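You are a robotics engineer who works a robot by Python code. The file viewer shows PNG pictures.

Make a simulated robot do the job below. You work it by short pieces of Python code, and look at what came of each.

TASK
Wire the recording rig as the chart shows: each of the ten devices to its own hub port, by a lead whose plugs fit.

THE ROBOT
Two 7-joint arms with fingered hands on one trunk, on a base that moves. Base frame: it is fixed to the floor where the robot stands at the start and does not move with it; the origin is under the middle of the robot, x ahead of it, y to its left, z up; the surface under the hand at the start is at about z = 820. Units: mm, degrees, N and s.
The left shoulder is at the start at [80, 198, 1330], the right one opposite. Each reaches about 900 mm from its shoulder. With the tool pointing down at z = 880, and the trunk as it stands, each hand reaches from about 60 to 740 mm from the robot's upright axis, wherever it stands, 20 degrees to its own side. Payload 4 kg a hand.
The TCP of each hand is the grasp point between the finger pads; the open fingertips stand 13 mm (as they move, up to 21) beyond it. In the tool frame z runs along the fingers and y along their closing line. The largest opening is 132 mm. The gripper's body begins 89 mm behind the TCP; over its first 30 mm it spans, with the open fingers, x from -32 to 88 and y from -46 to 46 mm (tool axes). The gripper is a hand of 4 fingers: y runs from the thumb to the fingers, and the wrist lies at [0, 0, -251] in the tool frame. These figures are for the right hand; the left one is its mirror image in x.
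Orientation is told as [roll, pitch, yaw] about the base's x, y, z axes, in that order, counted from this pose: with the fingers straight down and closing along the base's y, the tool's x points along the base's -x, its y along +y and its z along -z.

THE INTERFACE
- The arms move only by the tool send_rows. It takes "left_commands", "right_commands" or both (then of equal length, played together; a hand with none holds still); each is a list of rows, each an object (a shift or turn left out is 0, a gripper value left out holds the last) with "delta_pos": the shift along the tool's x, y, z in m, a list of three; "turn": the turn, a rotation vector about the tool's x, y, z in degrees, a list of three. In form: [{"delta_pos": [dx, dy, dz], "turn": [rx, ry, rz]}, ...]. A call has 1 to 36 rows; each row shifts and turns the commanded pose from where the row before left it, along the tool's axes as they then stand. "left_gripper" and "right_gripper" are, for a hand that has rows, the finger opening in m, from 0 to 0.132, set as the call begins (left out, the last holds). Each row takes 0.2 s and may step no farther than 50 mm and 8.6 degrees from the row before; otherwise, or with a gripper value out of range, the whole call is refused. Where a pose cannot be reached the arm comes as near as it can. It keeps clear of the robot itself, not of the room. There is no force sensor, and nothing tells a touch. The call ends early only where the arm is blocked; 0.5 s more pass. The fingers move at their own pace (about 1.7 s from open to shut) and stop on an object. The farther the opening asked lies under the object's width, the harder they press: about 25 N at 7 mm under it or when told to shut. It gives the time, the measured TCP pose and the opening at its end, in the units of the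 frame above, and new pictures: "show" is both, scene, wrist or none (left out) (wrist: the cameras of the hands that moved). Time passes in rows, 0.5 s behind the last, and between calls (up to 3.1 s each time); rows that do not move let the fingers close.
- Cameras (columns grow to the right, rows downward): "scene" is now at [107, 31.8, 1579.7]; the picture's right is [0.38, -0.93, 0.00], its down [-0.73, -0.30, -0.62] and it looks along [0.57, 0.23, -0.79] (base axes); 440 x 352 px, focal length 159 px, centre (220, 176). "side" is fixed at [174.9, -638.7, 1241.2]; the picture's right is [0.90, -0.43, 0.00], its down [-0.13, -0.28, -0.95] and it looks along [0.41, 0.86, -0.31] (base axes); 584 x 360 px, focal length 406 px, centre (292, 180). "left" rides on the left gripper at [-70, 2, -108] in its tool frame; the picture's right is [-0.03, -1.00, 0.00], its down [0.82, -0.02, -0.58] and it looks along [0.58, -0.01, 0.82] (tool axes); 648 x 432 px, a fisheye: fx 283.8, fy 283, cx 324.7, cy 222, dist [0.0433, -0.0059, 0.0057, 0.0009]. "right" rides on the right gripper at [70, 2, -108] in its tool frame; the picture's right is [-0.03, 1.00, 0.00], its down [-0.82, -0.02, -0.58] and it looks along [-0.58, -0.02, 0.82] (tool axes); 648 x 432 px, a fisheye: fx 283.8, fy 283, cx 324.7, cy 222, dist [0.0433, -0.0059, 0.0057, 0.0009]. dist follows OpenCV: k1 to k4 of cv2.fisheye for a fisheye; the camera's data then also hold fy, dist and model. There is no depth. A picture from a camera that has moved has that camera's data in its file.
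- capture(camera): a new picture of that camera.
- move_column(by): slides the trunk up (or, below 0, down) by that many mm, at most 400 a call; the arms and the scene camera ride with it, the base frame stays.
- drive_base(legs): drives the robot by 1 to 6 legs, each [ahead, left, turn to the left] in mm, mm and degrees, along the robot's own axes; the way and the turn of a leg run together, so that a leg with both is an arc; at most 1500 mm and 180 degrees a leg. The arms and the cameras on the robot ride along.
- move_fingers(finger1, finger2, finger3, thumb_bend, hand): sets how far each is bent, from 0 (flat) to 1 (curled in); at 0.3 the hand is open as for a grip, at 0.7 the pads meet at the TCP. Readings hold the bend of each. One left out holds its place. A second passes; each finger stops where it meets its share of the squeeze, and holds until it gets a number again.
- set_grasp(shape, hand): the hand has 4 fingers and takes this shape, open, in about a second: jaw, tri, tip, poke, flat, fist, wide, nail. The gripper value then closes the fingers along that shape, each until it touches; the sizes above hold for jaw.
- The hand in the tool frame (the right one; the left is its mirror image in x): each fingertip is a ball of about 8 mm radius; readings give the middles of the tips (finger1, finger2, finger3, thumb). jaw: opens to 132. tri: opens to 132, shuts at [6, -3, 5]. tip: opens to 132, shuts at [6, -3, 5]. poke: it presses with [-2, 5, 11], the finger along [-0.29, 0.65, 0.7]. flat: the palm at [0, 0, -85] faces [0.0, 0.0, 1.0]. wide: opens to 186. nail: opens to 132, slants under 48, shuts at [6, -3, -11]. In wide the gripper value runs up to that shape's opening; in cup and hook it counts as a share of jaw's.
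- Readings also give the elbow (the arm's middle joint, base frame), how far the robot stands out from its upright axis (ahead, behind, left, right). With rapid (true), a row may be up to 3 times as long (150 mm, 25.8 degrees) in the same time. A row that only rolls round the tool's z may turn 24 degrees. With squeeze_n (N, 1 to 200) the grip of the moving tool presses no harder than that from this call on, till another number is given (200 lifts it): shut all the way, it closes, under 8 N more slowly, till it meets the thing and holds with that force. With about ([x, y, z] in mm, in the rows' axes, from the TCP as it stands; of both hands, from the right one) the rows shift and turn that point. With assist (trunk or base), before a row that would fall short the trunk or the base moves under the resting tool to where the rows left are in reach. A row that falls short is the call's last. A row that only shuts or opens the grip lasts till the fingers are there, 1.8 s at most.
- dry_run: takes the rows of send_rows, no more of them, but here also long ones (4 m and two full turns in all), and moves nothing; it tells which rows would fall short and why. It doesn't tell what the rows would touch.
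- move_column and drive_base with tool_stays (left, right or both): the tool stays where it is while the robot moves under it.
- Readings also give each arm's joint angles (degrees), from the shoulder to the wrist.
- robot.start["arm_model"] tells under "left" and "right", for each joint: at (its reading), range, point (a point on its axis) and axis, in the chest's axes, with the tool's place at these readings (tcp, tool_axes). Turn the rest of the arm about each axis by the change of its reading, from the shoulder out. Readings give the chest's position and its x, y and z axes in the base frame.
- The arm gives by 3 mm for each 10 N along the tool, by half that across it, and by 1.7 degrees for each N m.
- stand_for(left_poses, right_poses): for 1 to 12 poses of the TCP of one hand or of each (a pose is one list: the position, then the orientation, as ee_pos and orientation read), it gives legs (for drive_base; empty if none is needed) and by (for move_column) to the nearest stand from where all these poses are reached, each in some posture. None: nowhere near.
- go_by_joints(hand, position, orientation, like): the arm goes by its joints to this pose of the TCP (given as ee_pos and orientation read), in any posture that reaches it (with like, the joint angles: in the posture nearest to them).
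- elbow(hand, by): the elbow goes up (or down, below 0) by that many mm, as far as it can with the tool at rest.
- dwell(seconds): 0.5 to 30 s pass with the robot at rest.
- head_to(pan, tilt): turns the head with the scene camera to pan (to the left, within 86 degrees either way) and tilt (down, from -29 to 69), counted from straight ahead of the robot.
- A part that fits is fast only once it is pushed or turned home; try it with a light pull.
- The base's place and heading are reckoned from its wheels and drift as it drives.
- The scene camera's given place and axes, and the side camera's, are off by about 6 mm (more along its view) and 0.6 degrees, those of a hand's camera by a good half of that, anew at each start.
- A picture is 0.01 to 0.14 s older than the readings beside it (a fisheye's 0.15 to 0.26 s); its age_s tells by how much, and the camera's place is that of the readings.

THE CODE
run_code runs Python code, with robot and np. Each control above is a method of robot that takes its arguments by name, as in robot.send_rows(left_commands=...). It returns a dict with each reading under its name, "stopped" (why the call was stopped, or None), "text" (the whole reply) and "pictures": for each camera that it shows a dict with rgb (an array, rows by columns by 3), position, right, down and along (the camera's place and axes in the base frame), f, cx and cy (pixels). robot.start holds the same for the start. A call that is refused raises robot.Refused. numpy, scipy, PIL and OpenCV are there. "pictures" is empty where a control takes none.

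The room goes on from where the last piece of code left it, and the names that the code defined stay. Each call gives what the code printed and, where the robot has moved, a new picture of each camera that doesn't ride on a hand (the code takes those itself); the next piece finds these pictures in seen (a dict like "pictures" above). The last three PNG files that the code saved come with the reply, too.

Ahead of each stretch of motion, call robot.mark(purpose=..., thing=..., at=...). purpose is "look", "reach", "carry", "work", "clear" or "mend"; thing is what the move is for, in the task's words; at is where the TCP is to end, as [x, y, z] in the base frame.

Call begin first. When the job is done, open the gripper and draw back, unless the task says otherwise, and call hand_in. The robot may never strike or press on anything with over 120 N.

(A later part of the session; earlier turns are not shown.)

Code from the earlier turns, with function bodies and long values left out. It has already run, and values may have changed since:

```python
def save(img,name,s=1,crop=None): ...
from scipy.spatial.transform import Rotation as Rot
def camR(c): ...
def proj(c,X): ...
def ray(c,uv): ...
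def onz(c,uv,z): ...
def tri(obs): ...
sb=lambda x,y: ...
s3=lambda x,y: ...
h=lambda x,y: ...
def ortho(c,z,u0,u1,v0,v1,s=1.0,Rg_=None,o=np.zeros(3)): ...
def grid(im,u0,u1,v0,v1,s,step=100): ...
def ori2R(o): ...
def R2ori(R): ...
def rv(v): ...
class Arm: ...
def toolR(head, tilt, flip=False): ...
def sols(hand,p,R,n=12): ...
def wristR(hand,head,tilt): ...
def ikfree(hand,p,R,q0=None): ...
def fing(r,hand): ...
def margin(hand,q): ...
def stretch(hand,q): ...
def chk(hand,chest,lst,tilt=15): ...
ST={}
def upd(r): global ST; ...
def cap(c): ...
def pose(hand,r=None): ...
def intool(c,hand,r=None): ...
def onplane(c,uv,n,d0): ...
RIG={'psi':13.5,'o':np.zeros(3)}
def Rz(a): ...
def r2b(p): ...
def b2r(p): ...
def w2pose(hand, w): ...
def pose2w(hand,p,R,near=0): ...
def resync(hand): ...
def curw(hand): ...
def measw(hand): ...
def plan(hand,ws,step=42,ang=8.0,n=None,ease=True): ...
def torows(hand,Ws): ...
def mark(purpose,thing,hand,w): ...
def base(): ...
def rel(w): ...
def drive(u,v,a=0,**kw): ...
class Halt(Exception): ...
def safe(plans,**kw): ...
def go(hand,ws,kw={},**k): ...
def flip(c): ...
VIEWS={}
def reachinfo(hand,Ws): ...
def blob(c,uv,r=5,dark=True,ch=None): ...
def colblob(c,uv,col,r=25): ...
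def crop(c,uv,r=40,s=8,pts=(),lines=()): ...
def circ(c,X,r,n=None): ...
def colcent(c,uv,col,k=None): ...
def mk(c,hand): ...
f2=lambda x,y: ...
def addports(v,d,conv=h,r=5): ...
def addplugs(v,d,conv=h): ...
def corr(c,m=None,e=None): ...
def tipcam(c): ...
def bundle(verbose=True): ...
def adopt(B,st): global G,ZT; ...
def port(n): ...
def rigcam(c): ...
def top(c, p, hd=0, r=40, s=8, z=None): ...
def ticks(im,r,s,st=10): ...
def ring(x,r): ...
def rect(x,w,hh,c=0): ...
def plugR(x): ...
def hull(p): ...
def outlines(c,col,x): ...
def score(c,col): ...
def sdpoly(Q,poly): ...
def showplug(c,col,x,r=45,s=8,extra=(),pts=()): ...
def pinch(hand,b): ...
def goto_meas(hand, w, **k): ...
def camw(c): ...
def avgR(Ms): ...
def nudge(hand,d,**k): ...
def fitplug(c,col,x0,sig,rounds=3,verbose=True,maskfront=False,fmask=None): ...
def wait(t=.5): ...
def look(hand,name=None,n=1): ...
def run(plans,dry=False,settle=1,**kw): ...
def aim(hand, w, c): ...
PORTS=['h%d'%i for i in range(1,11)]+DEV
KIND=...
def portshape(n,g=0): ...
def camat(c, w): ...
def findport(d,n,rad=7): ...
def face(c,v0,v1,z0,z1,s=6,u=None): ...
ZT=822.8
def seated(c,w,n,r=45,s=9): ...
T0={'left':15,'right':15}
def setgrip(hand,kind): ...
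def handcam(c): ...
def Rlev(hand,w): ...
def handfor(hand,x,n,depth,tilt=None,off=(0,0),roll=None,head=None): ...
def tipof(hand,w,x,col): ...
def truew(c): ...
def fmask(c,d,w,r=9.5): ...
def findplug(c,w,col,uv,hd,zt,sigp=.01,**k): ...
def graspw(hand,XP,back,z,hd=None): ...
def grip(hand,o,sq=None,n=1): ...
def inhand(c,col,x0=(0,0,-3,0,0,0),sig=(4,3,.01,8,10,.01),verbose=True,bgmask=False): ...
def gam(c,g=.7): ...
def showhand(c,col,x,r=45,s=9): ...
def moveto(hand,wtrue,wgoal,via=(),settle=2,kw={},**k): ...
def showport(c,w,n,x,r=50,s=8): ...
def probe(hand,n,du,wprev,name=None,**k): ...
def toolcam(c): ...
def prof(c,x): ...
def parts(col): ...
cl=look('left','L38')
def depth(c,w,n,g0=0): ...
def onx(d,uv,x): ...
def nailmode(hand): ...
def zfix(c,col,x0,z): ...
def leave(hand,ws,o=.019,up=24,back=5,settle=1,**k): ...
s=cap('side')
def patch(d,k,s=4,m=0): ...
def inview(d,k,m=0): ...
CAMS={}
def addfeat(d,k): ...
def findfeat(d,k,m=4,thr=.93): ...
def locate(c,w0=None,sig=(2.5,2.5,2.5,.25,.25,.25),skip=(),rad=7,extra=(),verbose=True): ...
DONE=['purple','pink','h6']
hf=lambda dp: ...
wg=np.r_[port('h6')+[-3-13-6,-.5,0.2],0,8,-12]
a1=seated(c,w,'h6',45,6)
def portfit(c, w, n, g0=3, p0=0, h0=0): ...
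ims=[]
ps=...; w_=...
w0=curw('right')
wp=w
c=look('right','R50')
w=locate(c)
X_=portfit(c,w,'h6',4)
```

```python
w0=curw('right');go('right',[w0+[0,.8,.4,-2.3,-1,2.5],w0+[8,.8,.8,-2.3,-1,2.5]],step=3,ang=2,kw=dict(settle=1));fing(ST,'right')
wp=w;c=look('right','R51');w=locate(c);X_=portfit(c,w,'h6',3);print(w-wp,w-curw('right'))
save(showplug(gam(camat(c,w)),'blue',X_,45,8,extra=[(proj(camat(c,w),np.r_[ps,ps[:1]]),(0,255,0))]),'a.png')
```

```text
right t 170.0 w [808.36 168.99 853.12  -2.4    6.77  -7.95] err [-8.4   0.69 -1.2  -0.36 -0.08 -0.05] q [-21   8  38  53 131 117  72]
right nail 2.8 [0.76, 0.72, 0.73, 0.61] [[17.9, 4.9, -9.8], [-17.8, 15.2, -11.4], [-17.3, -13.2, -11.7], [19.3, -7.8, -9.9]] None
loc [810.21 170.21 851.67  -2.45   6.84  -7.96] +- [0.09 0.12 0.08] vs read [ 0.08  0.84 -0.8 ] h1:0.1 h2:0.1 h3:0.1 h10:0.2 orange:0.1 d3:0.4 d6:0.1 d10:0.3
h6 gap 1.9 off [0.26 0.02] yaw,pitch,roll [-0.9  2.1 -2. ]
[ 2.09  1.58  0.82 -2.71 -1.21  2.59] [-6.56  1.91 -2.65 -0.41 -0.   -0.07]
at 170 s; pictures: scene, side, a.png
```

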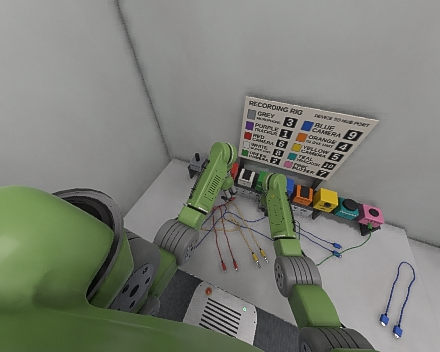

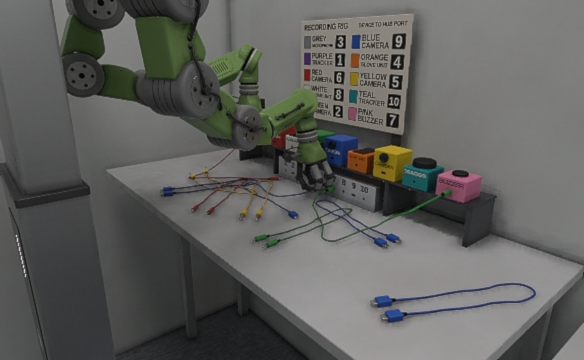

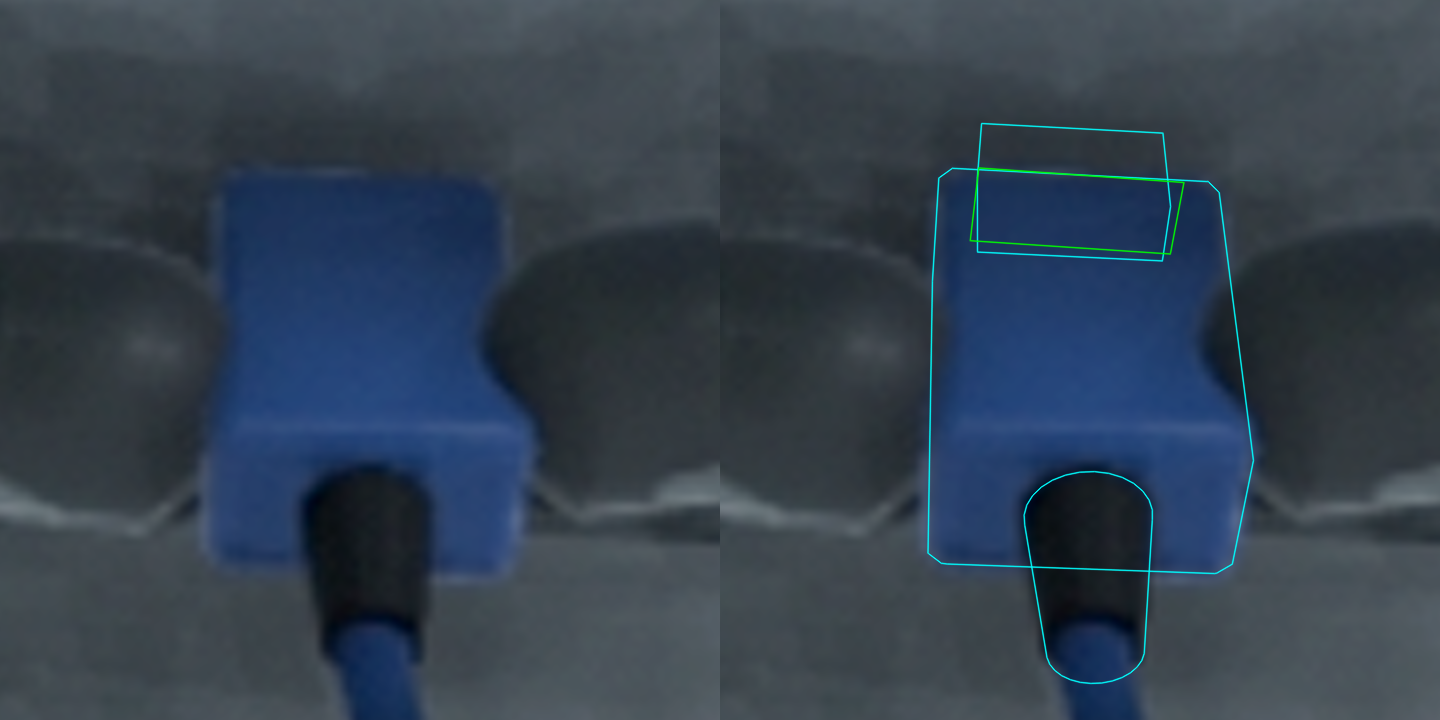

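```python
w0=curw('right');go('right',[w0+[3.5,-.1,.4,0.4,0,1]],step=2,kw=dict(settle=1));fing(ST,'right')
wp=w;c=look('right','R52');w=locate(c);X_=portfit(c,w,'h6',1);print(w-wp,w-curw('right'))
save(showplug(gam(camat(c,w)),'blue',X_,45,8,extra=[(proj(camat(c,w),np.r_[ps,ps[:1]]),(0,255,0))]),'a.png')
```

```text
right t 171.1 w [810.46 168.47 853.17  -1.82   6.85  -7.15] err [-9.8   0.27 -1.55 -0.18  0.01 -0.25] q [-20   8  38  53 132 117  72]
right nail 2.8 [0.76, 0.72, 0.73, 0.61] [[17.9, 4.9, -9.8], [-17.8, 15.2, -11.4], [-17.3, -13.2, -11.7], [19.3, -7.8, -9.9]] None
loc [812.26 170.08 852.05  -1.94   6.94  -7.27] +- [0.09 0.11 0.07] vs read [-0.11  1.55 -0.24] h1:0.1 h2:0.2 h3:0.1 h10:0.2 orange:0.1 d2:0.3 d3:0.3 d6:0.1 d10:0.3
h6 gap -0.1 off [0.34 0.01] yaw,pitch,roll [-0.5  1.4 -1.3]
[ 2.06 -0.13  0.38  0.51  0.1   0.69] [-8.    1.87 -2.67 -0.3   0.09 -0.38]
at 171 s; pictures: scene, side, a.png
```

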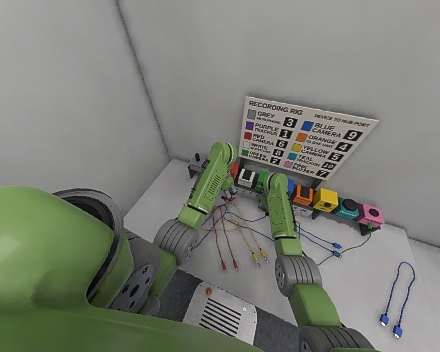

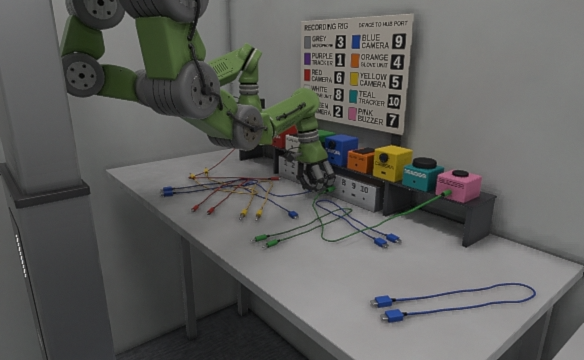

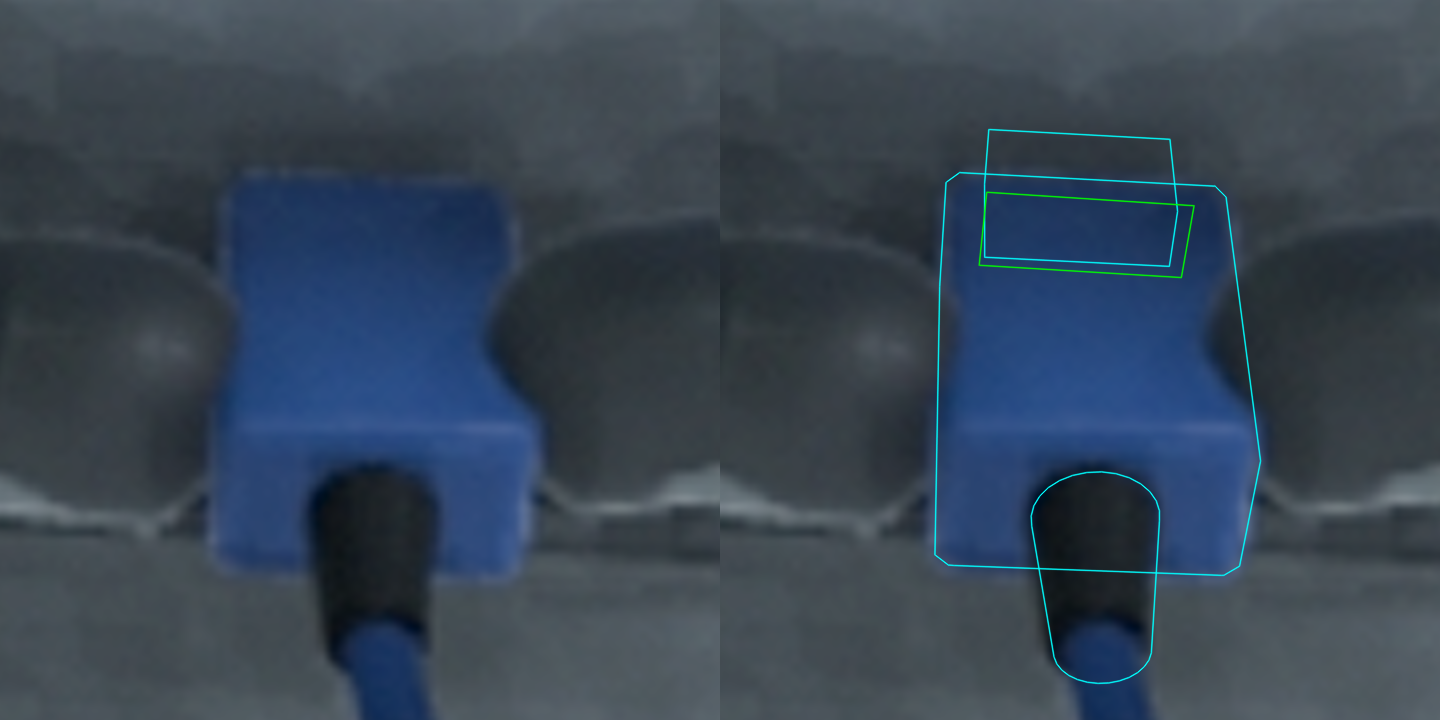

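```python
w0=curw('right');go('right',[w0+[-11.6,0,-1.6,0,0,0]],step=5,kw=dict(settle=0))
wp=w;c=look('right','R53');w=locate(c);X_=portfit(c,w,'h6',0);print(w-wp,w-curw('right'))
addfeat(camat(c,w),'d5')
s=rigcam(cap('scene'));save(grid(ortho(s,ZT+3,400,850,-450,700,1.5,np.eye(3)),400,850,-450,700,1.5,100),'a.png')
cl=look('left','L39');wl=locate(cl);dl=camat(cl,wl);save(grid(ortho(gam(dl),ZT+3,560,850,130,560,3,np.eye(3)),560,850,130,560,3,50),'b.png')
```

```text
right t 172.2 w [809.7  169.34 854.49  -1.64   6.96  -7.25] err [ 1.04  1.14  1.38 -0.01  0.11 -0.35] q [-20   7  39  54 131 117  72]
loc [812.73 169.78 852.26  -1.73   7.14  -7.32] +- [0.09 0.11 0.07] vs read [2.71 0.02 0.29] h1:0.1 h2:0.2 h3:0.1 h10:0.2 orange:0.1 d2:0.3 d3:0.3 d6:0.1 d10:0.2
h6 gap -1.1 off [0.3  0.01] yaw,pitch,roll [-0.1  1.2 -3. ]
[ 0.47 -0.3   0.21  0.21  0.2  -0.05] [ 4.07  1.58 -0.86 -0.09  0.29 -0.43]
Traceback (most recent call last):
  File "code127", line 4, in <module>
    s=rigcam(cap('scene'));save(grid(ortho(s,ZT+3,400,850,-450,700,1.5,np.eye(3)),400,850,-450,700,1.5,100),'a.png')
  File "code22", line 46, in rigcam
    d=corr(c);d['position']=b2r(d['position'])
  File "code21", line 41, in corr
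    m=MOUNT[c['hand']] if m is None else m
            ~^^^^^^^^
KeyError: 'hand'
at 172 s; pictures: scene, side
```

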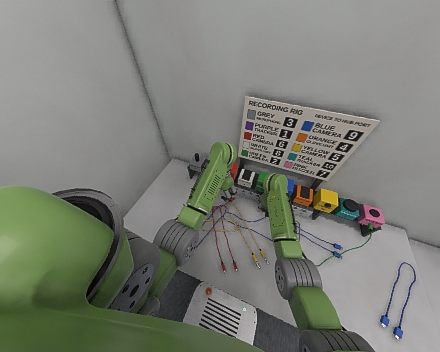

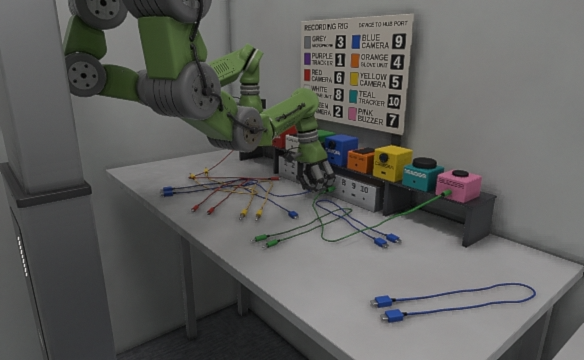

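```python
def fixcam(nm):
    d=dict(cap(nm));d['position']=b2r(d['position'])
    for k in ['right','down','along']: d[k]=d[k]@Rz(RIG['psi'])
    return d
def tmap(d,u0,u1,v0,v1,s,st=100): return grid(ortho(gam(d),ZT+3,u0,u1,v0,v1,s,np.eye(3)),u0,u1,v0,v1,s,st)
save(np.vstack([tmap(fixcam('scene'),400,850,-450,700,1.5),tmap(fixcam('side'),400,850,-450,700,1.5)]),'a.png')
cl=look('left','L39');wl=locate(cl);dl=camat(cl,wl);save(tmap(dl,560,850,130,560,3,50),'b.png')
```

```text
loc [743.59 398.97 963.61 -20.36  -0.12  -0.26] +- [0.27 0.3  0.26] vs read [ 1.26  0.39 -1.76] h1:0.1 white:0.1 red:0.1 grey:0.1 d1:0.2
at 172 s; pictures: a.png, b.png
```

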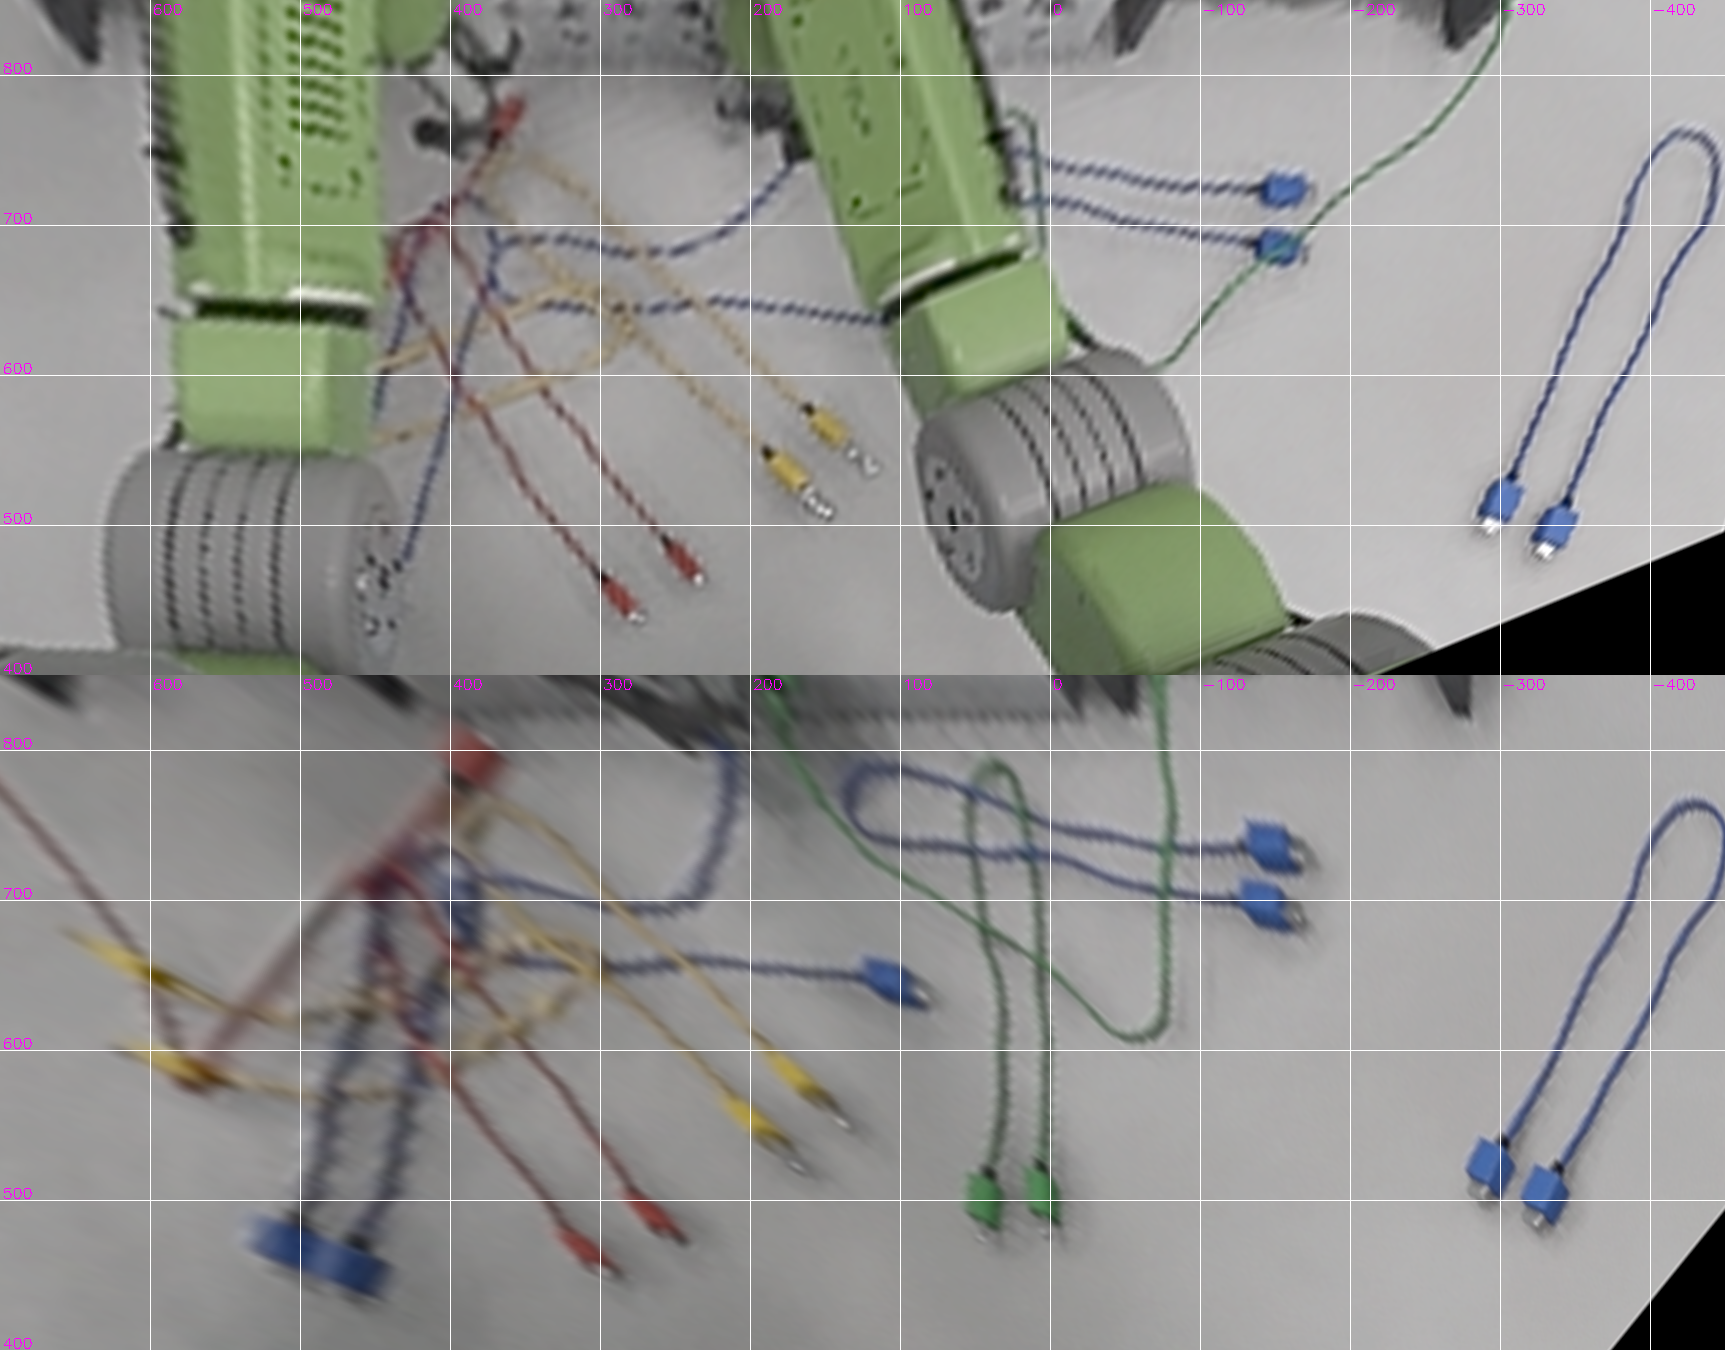

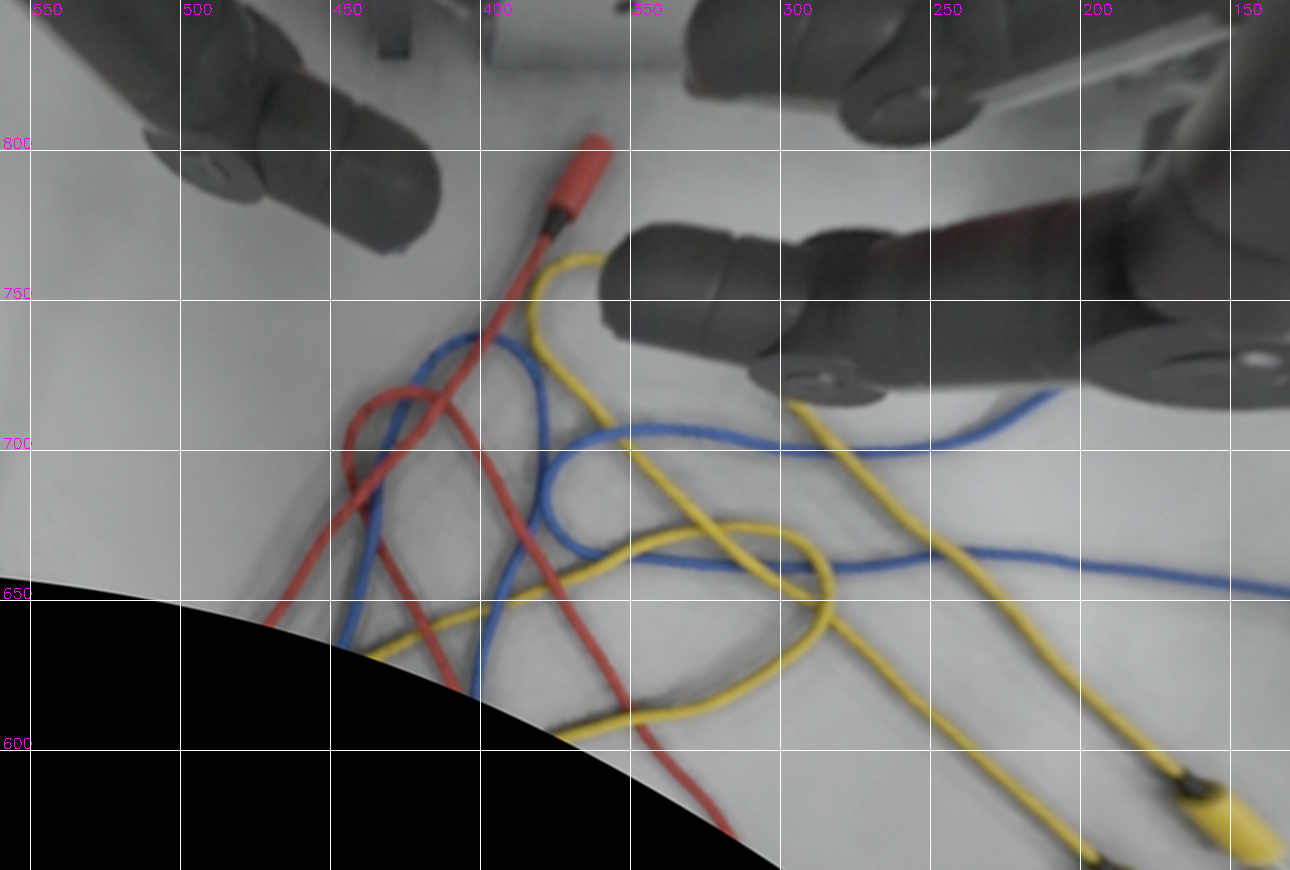

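```python
print(ST['left_joint angles'],curw('left'),reachinfo('left',[curw('left')]),ST['right_joint angles'],curw('right'),reachinfo('right',[curw('right')]),base())
print({k:ST[k] for k in ST if 'stands' in k or 'reach' in k or 'body' in k})
def feas(hand,w,b,claw=False,dz=0):
    tp=np.array([-18 if hand=='right' else 18,0,5 if claw else -11.]);w=np.array(list(w)+[0]*(6-len(w)),float)
    R=Rz(w[3])@Rot.from_euler('x',w[5],degrees=True).as_matrix()@wristR(hand,0,w[4]);wr=w[:3]-R@tp-251*R[:,2]
    a=b[2] if len(b)>2 else 0
    sh=np.array([b[0],b[1],1331+dz])+Rz(a)@[80,198 if hand=='left' else -198,0];d=Rz(-a)@(wr-sh);ang=np.degrees(np.arctan2(d[1],d[0]));h=w[3]-a
    j7=48-h+ang if hand=='right' else 49+h-ang
    return np.linalg.norm(d),ang,j7
b0=np.r_[base()[0],base()[1]];print(feas('left',curw('left'),b0),feas('right',curw('right'),b0))
PK={'BD1':(471,487,165),'BD2':(457,449,165),'RB2':(789,367,-30),'BC2':(650,110,-100),'GA1':(508,46,180),'GA2':(510,5,180),'YA1':(578,155,-135),'YA2':(550,183,-137),'YB1':(630,570,80),'YB2':(570,555,90),'RA1':(467,293,-140),'RA2':(490,250,-140),'BB1':(728,-157,-90),'BA1':(524,-297,157),'BA2':(506,-332,157)}
for b in [(185,130),(180,180),(170,230),(190,60)]:
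    print('BASE',b)
    for k,(u,v,h) in PK.items():
        o=[]
        for hand in ['left','right']:
            D,a,j=feas(hand,[u,v,831,h,6],b);j2=(j+180)%360-180;h2=h+(j2-j)*(1 if hand=='left' else -1)
            o.append('%s D%4.0f a%4.0f J7%5.0f h%5.0f'%(hand[0],D,a,j2,h2))
        print('  ',k,' | '.join(o))
    print('  ',{n:(int(feas('left',np.r_[port(n)-[17,0,-3],0,8 if n[0]=='h' else 4],b)[0]),int(feas('right',np.r_[port(n)-[17,0,-3],0,8 if n[0]=='h' else 4],b)[0])) for n in PORTS if n not in DONE})
```

```text
[-3.5, -21.4, 85.4, 45.8, 124.8, 141.8, 17.9] [740. 400. 965. -20.  -0.   0.] [[425.13  -2.98]] [-20.5, 6.7, 38.6, 54.2, 131.1, 117.4, 71.5] [808.67 168.2  853.12  -1.64   6.85  -6.89] [[533.01  20.44]] (array([239.53, 228.13]), np.float64(0.4367899792326142))
{'stands out': [582.0, 275.0, 275.0, 285.0]}
(np.float64(424.7146525462309), np.float64(-3.344848799666697), np.float64(31.908058820434082)) (np.float64(531.5467978260385), np.float64(20.275961554444038), np.float64(70.3524210656714))
BASE (185, 130)
   BD1 l D 390 a  31 J7 -177 h -195 | r D 653 a  66 J7  -51 h  165
   BD2 l D 369 a  25 J7 -171 h -195 | r D 616 a  65 J7  -52 h  165
   RB2 l D 557 a   7 J7   12 h  -30 | r D 717 a  43 J7  121 h  -30
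   BC2 l D 504 a -24 J7  -27 h -100 | r D 521 a  29 J7  177 h -100
   GA1 l D 480 a -45 J7  -86 h -180 | r D 405 a  22 J7 -110 h  180
   GA2 l D 506 a -48 J7  -83 h -180 | r D 397 a  14 J7 -118 h  180
   YA1 l D 456 a -23 J7  -63 h -135 | r D 501 a  36 J7 -141 h  225
   YA2 l D 428 a -20 J7  -68 h -137 | r D 498 a  42 J7 -133 h  223
   YB1 l D 487 a  29 J7  100 h   80 | r D 743 a  59 J7   27 h   80
   YB2 l D 443 a  31 J7  108 h   90 | r D 706 a  62 J7   20 h   90
   RA1 l D 353 a  -2 J7  -89 h -140 | r D 525 a  59 J7 -113 h  220
   RA2 l D 372 a -11 J7  -80 h -140 | r D 505 a  53 J7 -119 h  220
   BB1 l D 692 a -44 J7    3 h  -90 | r D 535 a  -6 J7  132 h  -90
   BA1 l D 755 a -65 J7  -89 h -203 | r D 468 a -39 J7 -148 h  157
   BA2 l D 778 a -67 J7  -87 h -203 | r D 476 a -45 J7 -154 h  157
   {'h1': (552, 697), 'h2': (551, 675), 'h3': (553, 654), 'h4': (557, 634), 'h5': (564, 616), 'h8': (599, 574), 'h9': (615, 565), 'h10': (632, 558), 'teal': (705, 537), 'yellow': (649, 534), 'orange': (601, 546), 'blue': (564, 573), 'green': (541, 613), 'white': (533, 663), 'red': (541, 722), 'grey': (600, 857)}
BASE (180, 180)
   BD1 l D 378 a  21 J7 -167 h -195 | r D 614 a  63 J7  -54 h  165
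   BD2 l D 360 a  14 J7 -160 h -195 | r D 578 a  62 J7  -55 h  165
   RB2 l D 558 a   1 J7   18 h  -30 | r D 690 a  40 J7  118 h  -30
   BC2 l D 527 a -30 J7  -21 h -100 | r D 506 a  23 J7  171 h -100
   GA1 l D 514 a -49 J7  -82 h -180 | r D 398 a  12 J7 -120 h  180
   GA2 l D 542 a -52 J7  -79 h -180 | r D 395 a   4 J7 -128 h  180
   YA1 l D 477 a -29 J7  -57 h -135 | r D 482 a  30 J7 -147 h  225
   YA2 l D 447 a -27 J7  -61 h -137 | r D 475 a  36 J7 -139 h  223
   YB1 l D 472 a  22 J7  107 h   80 | r D 706 a  56 J7   24 h   80
   YB2 l D 428 a  23 J7  116 h   90 | r D 668 a  60 J7   18 h   90
   RA1 l D 361 a -13 J7  -78 h -140 | r D 491 a  55 J7 -117 h  220
   RA2 l D 385 a -21 J7  -70 h -140 | r D 475 a  48 J7 -124 h  220
   BB1 l D 728 a -46 J7    5 h  -90 | r D 545 a -12 J7  126 h  -90
   BA1 l D 800 a -66 J7  -88 h -203 | r D 499 a -44 J7 -153 h  157
   BA2 l D 824 a -69 J7  -85 h -203 | r D 510 a -49 J7 -158 h  157
   {'h1': (556, 672), 'h2': (558, 651), 'h3': (563, 632), 'h4': (571, 615), 'h5': (581, 600), 'h8': (624, 567), 'h9': (642, 560), 'h10': (662, 557), 'teal': (742, 550), 'yellow': (682, 539), 'orange': (630, 542), 'blue': (587, 562), 'green': (557, 594), 'white': (540, 639), 'red': (540, 693), 'grey': (583, 821)}
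BASE (170, 230)
   BD1 l D 375 a  10 J7 -156 h -195 | r D 579 a  59 J7  -58 h  165
   BD2 l D 362 a   2 J7 -148 h -195 | r D 544 a  59 J7  -58 h  165
   RB2 l D 568 a  -5 J7   24 h  -30 | r D 669 a  35 J7  113 h  -30
   BC2 l D 558 a -34 J7  -17 h -100 | r D 500 a  16 J7  164 h -100
   GA1 l D 553 a -52 J7  -79 h -180 | r D 400 a   3 J7 -129 h  180
   GA2 l D 583 a -54 J7  -77 h -180 | r D 402 a  -5 J7 -137 h  180
   YA1 l D 507 a -34 J7  -52 h -135 | r D 470 a  23 J7 -154 h  225
   YA2 l D 475 a -33 J7  -55 h -137 | r D 460 a  29 J7 -146 h  223
   YB1 l D 467 a  15 J7  114 h   80 | r D 674 a  53 J7   21 h   80
   YB2 l D 423 a  15 J7  124 h   90 | r D 634 a  56 J7   14 h   90
   RA1 l D 379 a -23 J7  -68 h -140 | r D 464 a  49 J7 -123 h  220
   RA2 l D 408 a -29 J7  -62 h -140 | r D 452 a  42 J7 -130 h  220
   BB1 l D 769 a -49 J7    8 h  -90 | r D 565 a -17 J7  121 h  -90
   BA1 l D 847 a -67 J7  -87 h -203 | r D 536 a -48 J7 -157 h  157
   BA2 l D 872 a -69 J7  -85 h -203 | r D 549 a -52 J7 -161 h  157
   {'h1': (569, 653), 'h2': (574, 634), 'h3': (583, 618), 'h4': (593, 604), 'h5': (606, 591), 'h8': (656, 568), 'h9': (676, 565), 'h10': (698, 565), 'teal': (784, 572), 'yellow': (721, 553), 'orange': (665, 548), 'blue': (617, 559), 'green': (581, 584), 'white': (557, 622), 'red': (548, 670), 'grey': (575, 791)}
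BASE (190, 60)
   BD1 l D 419 a  42 J7  172 h  165 | r D 711 a  68 J7  -49 h  165
   BD2 l D 392 a  38 J7  176 h  165 | r D 673 a  68 J7  -49 h  165
   RB2 l D 564 a  15 J7    4 h  -30 | r D 761 a  48 J7  126 h  -30
   BC2 l D 480 a -15 J7  -36 h -100 | r D 551 a  37 J7 -175 h  260
   GA1 l D 440 a -37 J7  -94 h -180 | r D 427 a  33 J7  -99 h  180
   GA2 l D 462 a -42 J7  -89 h -180 | r D 412 a  27 J7 -105 h  180
   YA1 l D 435 a -12 J7  -74 h -135 | r D 537 a  44 J7 -133 h  225
   YA2 l D 410 a  -8 J7  -80 h -137 | r D 538 a  48 J7 -127 h  223
   YB1 l D 516 a  37 J7   92 h   80 | r D 798 a  62 J7   30 h   80
   YB2 l D 473 a  40 J7   99 h   90 | r D 763 a  65 J7   23 h   90
   RA1 l D 355 a  15 J7 -106 h -140 | r D 577 a  63 J7 -109 h  220
   RA2 l D 366 a   4 J7  -95 h -140 | r D 553 a  59 J7 -113 h  220
   BB1 l D 646 a -39 J7   -2 h  -90 | r D 529 a   3 J7  141 h  -90
   BA1 l D 695 a -63 J7  -91 h -203 | r D 432 a -31 J7 -140 h  157
   BA2 l D 717 a -66 J7  -88 h -203 | r D 435 a -37 J7 -146 h  157
   {'h1': (556, 739), 'h2': (550, 714), 'h3': (547, 690), 'h4': (547, 668), 'h5': (549, 647), 'h8': (571, 594), 'h9': (583, 580), 'h10': (597, 568), 'teal': (657, 529), 'yellow': (607, 537), 'orange': (568, 561), 'blue': (541, 598), 'green': (529, 647), 'white': (533, 704), 'red': (552, 768), 'grey': (631, 910)}
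at 172 s; pictures: none, as the robot has not moved
```

```python
wp_=[690,-190,980,0,0,0]
P,kw=leave('right',[[755,90,935,-1,4,-2],wp_],o=.025,up=26,back=5,settle=0)
mark('clear','blue lead plug in hub port 6','right',wp_)
safe({'right':P},**kw)
c=look('right','R54');w=locate(c);print(w-curw('right'))
T0['right']=0
robot.mark(purpose='reach',thing='blue lead plug',at=w2pose('left',[471,487,831,165,10,0])[0].round().tolist())
r=drive(150,228,0.44)
save(gam(c)['rgb'],'b.png',2);save(tmap(fixcam('scene'),400,850,-450,700,1.5),'a.png');print(curw('left'),curw('right'))
```

```text
right t 176.8 w [ 689.79 -191.37  979.47   -0.26   -0.1    -0.3 ] err [-0.21 -1.37 -0.53 -0.26 -0.1  -0.3 ] q [ 32 -16  81  48 119 149  -3]
loc [ 690.52 -189.38  979.33   -0.26   -0.09   -0.33] +- [0.51 0.25 0.58] vs read [-0.99  1.44  0.93] h3:0.0 h4:0.0 h5:0.1 teal:0.0 orange:0.1 blue:0.1 d8:0.2 tpink:0.0
[ 0.52  0.62 -0.67 -0.26 -0.09 -0.33]
base (array([147.91, 228.89]), np.float64(0.33678997923261456)) []
[647.02 397.75 965.4  -19.86  -0.    -0.1 ] [ 597.73 -190.2   981.33   -0.16    0.1    -0.1 ]
at 179 s; pictures: scene, side, b.png, a.png
```

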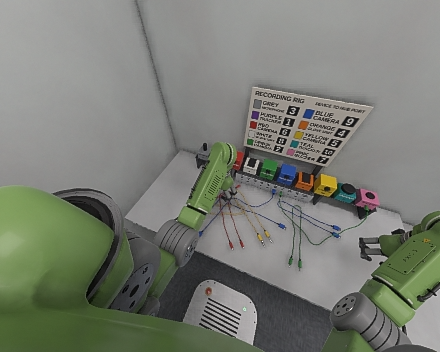

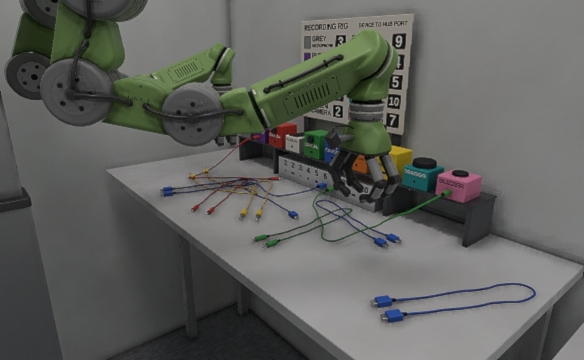

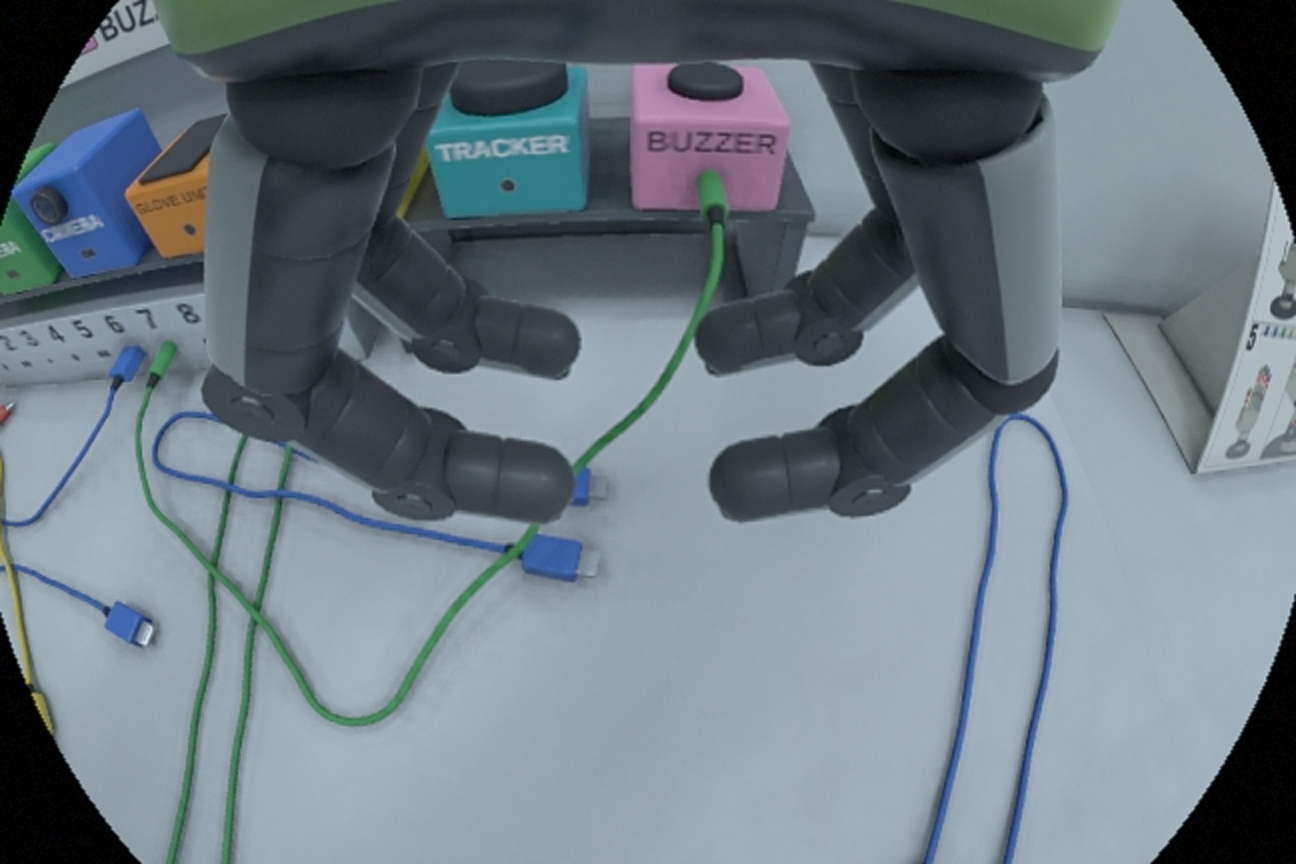

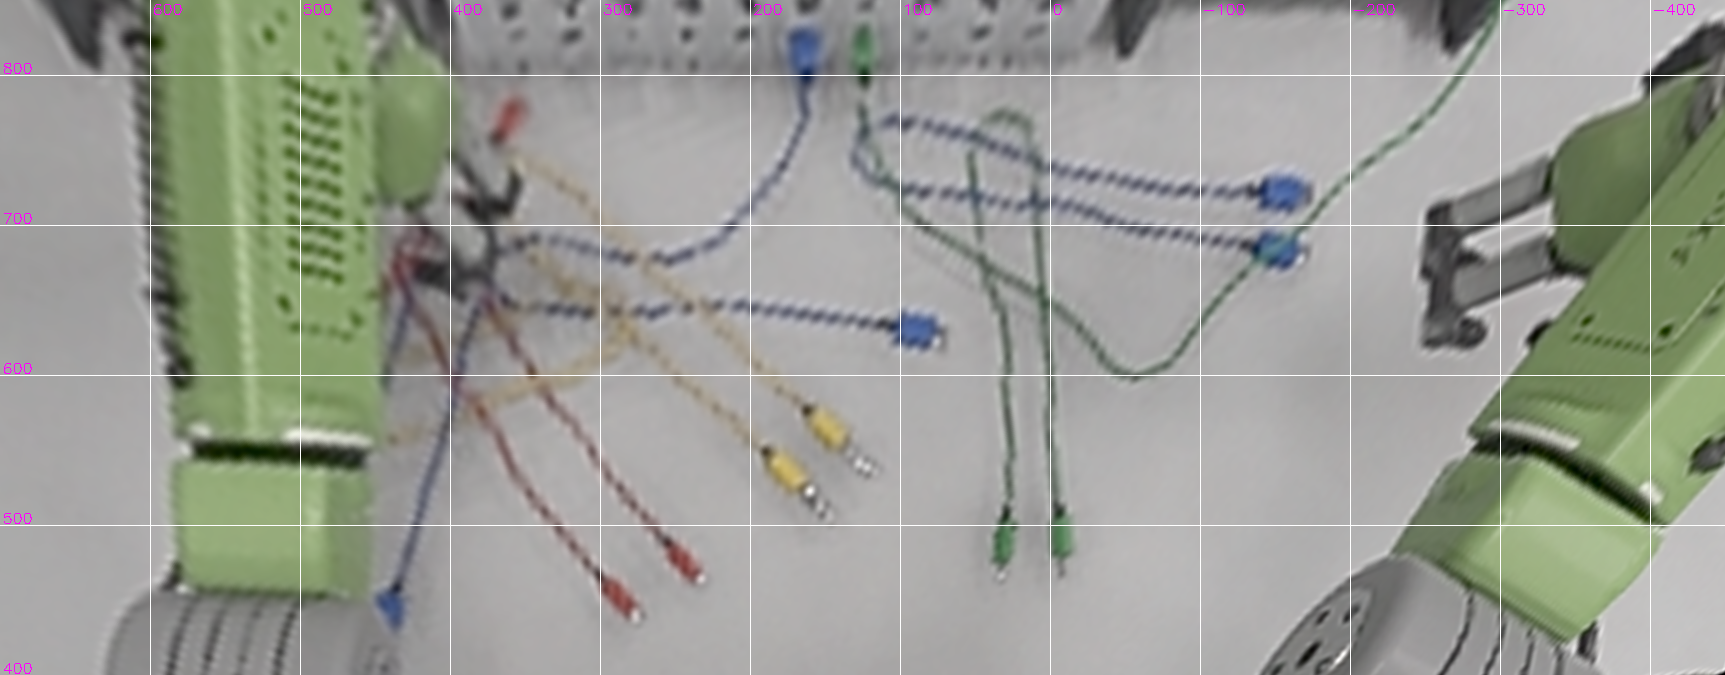

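```python
for hd_ in ['left','right']:
    c=look(hd_,hd_[0].upper()+'60');w=locate(c);print(hd_,w-curw(hd_))
    if hd_=='left': cl,wl=c,w
    else: addfeat(CAMS.setdefault('R54',camat(VIEWS['R54'],VIEWS['R54']['w'])),'tteal')
save(tmap(camat(cl,wl),480,850,130,680,3,50),'a.png')
T0['left']=12
wg=np.array([457+6,449-1.5,831,-195,12,-2]);wh=wg+[0,0,36,0,0,0]
P=plan('left',[[560,420,930,-110,6,0],wh+[8,-2,22,12,0,0],wh],ang=8.4)
print(len(P),reachinfo('left',P[::4]).round());print(run({'left':P},dry=True))
```

```text
loc [650.93 399.61 965.74 -20.21   0.04  -0.11] +- [0.27 0.38 0.48] vs read [2.84 0.72 2.27] h1:0.2 h2:0.1 h3:0.1 h4:0.1 h5:0.0 green:0.1 white:0.1 red:0.1 grey:0.1 d1:0.1 d2:0.1 d3:0.2 d4:0.2
left [ 3.91  1.86  0.34 -0.35  0.04 -0.01]
loc [ 597.49 -187.4   981.47   -0.08    0.21   -0.08] +- [1.09 0.45 0.91] vs read [-3.31  3.14  0.88] h1:0.2 h2:0.0 h3:0.1 h4:0.0 h5:0.0 teal:0.0 blue:0.1 green:0.1
right [-0.24  2.8   0.14  0.08  0.11  0.02]
22 [[425.  -3.]
 [403.   0.]
 [393.   4.]
 [392.   6.]
 [389.   5.]
 [383.  -0.]]
every row is in reach
at 179 s; pictures: scene, side, a.png
```

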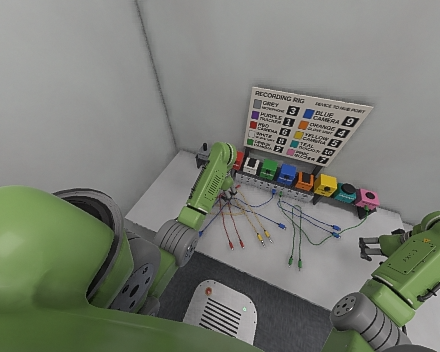

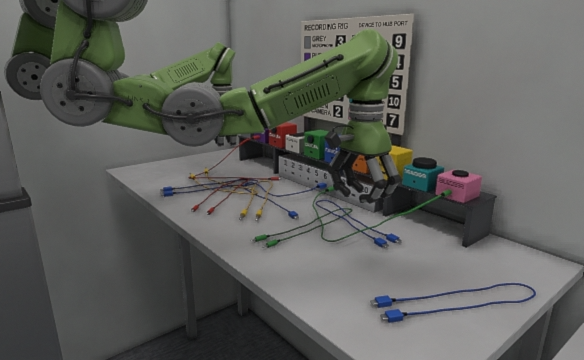

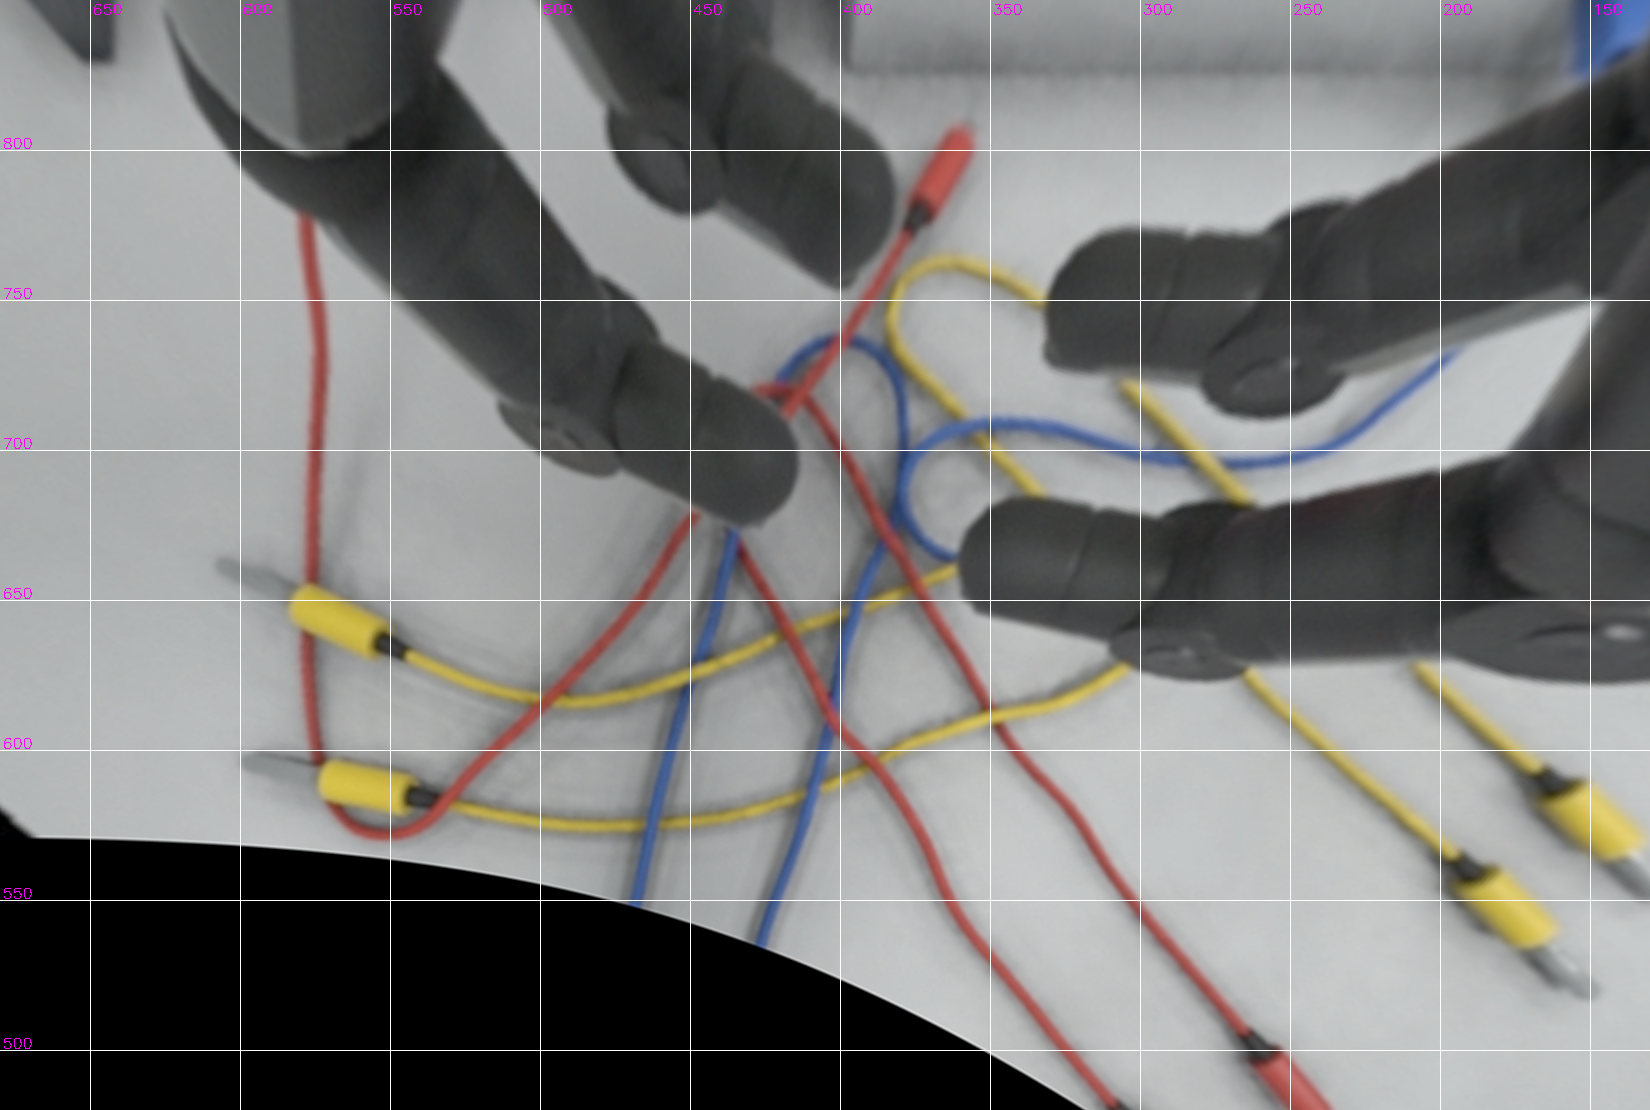

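```python
EO={'left':np.array([2.8,1.5,0.,0,0,0]),'right':np.array([.5,2.2,-.3,0,0,0])}
mark('reach','blue lead plug','left',wg)
safe({'left':P-EO['left']*np.linspace(0,1,len(P))[:,None]},left_gripper=.025,squeeze_n=200,settle=2)
def guess(c): 
    h_=c['hand'];return (camw(c)+measw(h_)+2*curw(h_))/4+EO[h_]
c=look('left','L61');w=guess(c);print(w)
X=findplug(c,w,'blue',[457,449,0],165-360,ZT);d=camat(c,w)
save(gam(c)['rgb'],'b.png',2);save(showplug(d,'blue',X),'a.png')
```

```text
left t 184.0 w [ 463.02  447.49  866.37 -195.13   12.31   -2.15] err [ 2.82  1.49 -0.63 -0.13  0.31 -0.15] q [  -1  -56   94   53  129  128 -151]
[ 464.71  448.16  866.52 -195.09   12.12   -2.07]
plug [ 457.57  449.21  827.8  -197.74   -0.      0.  ] +- [0.05 0.04 0.01 0.15 0.01 0.01] rms 0.044
at 184 s; pictures: scene, side, b.png, a.png
```

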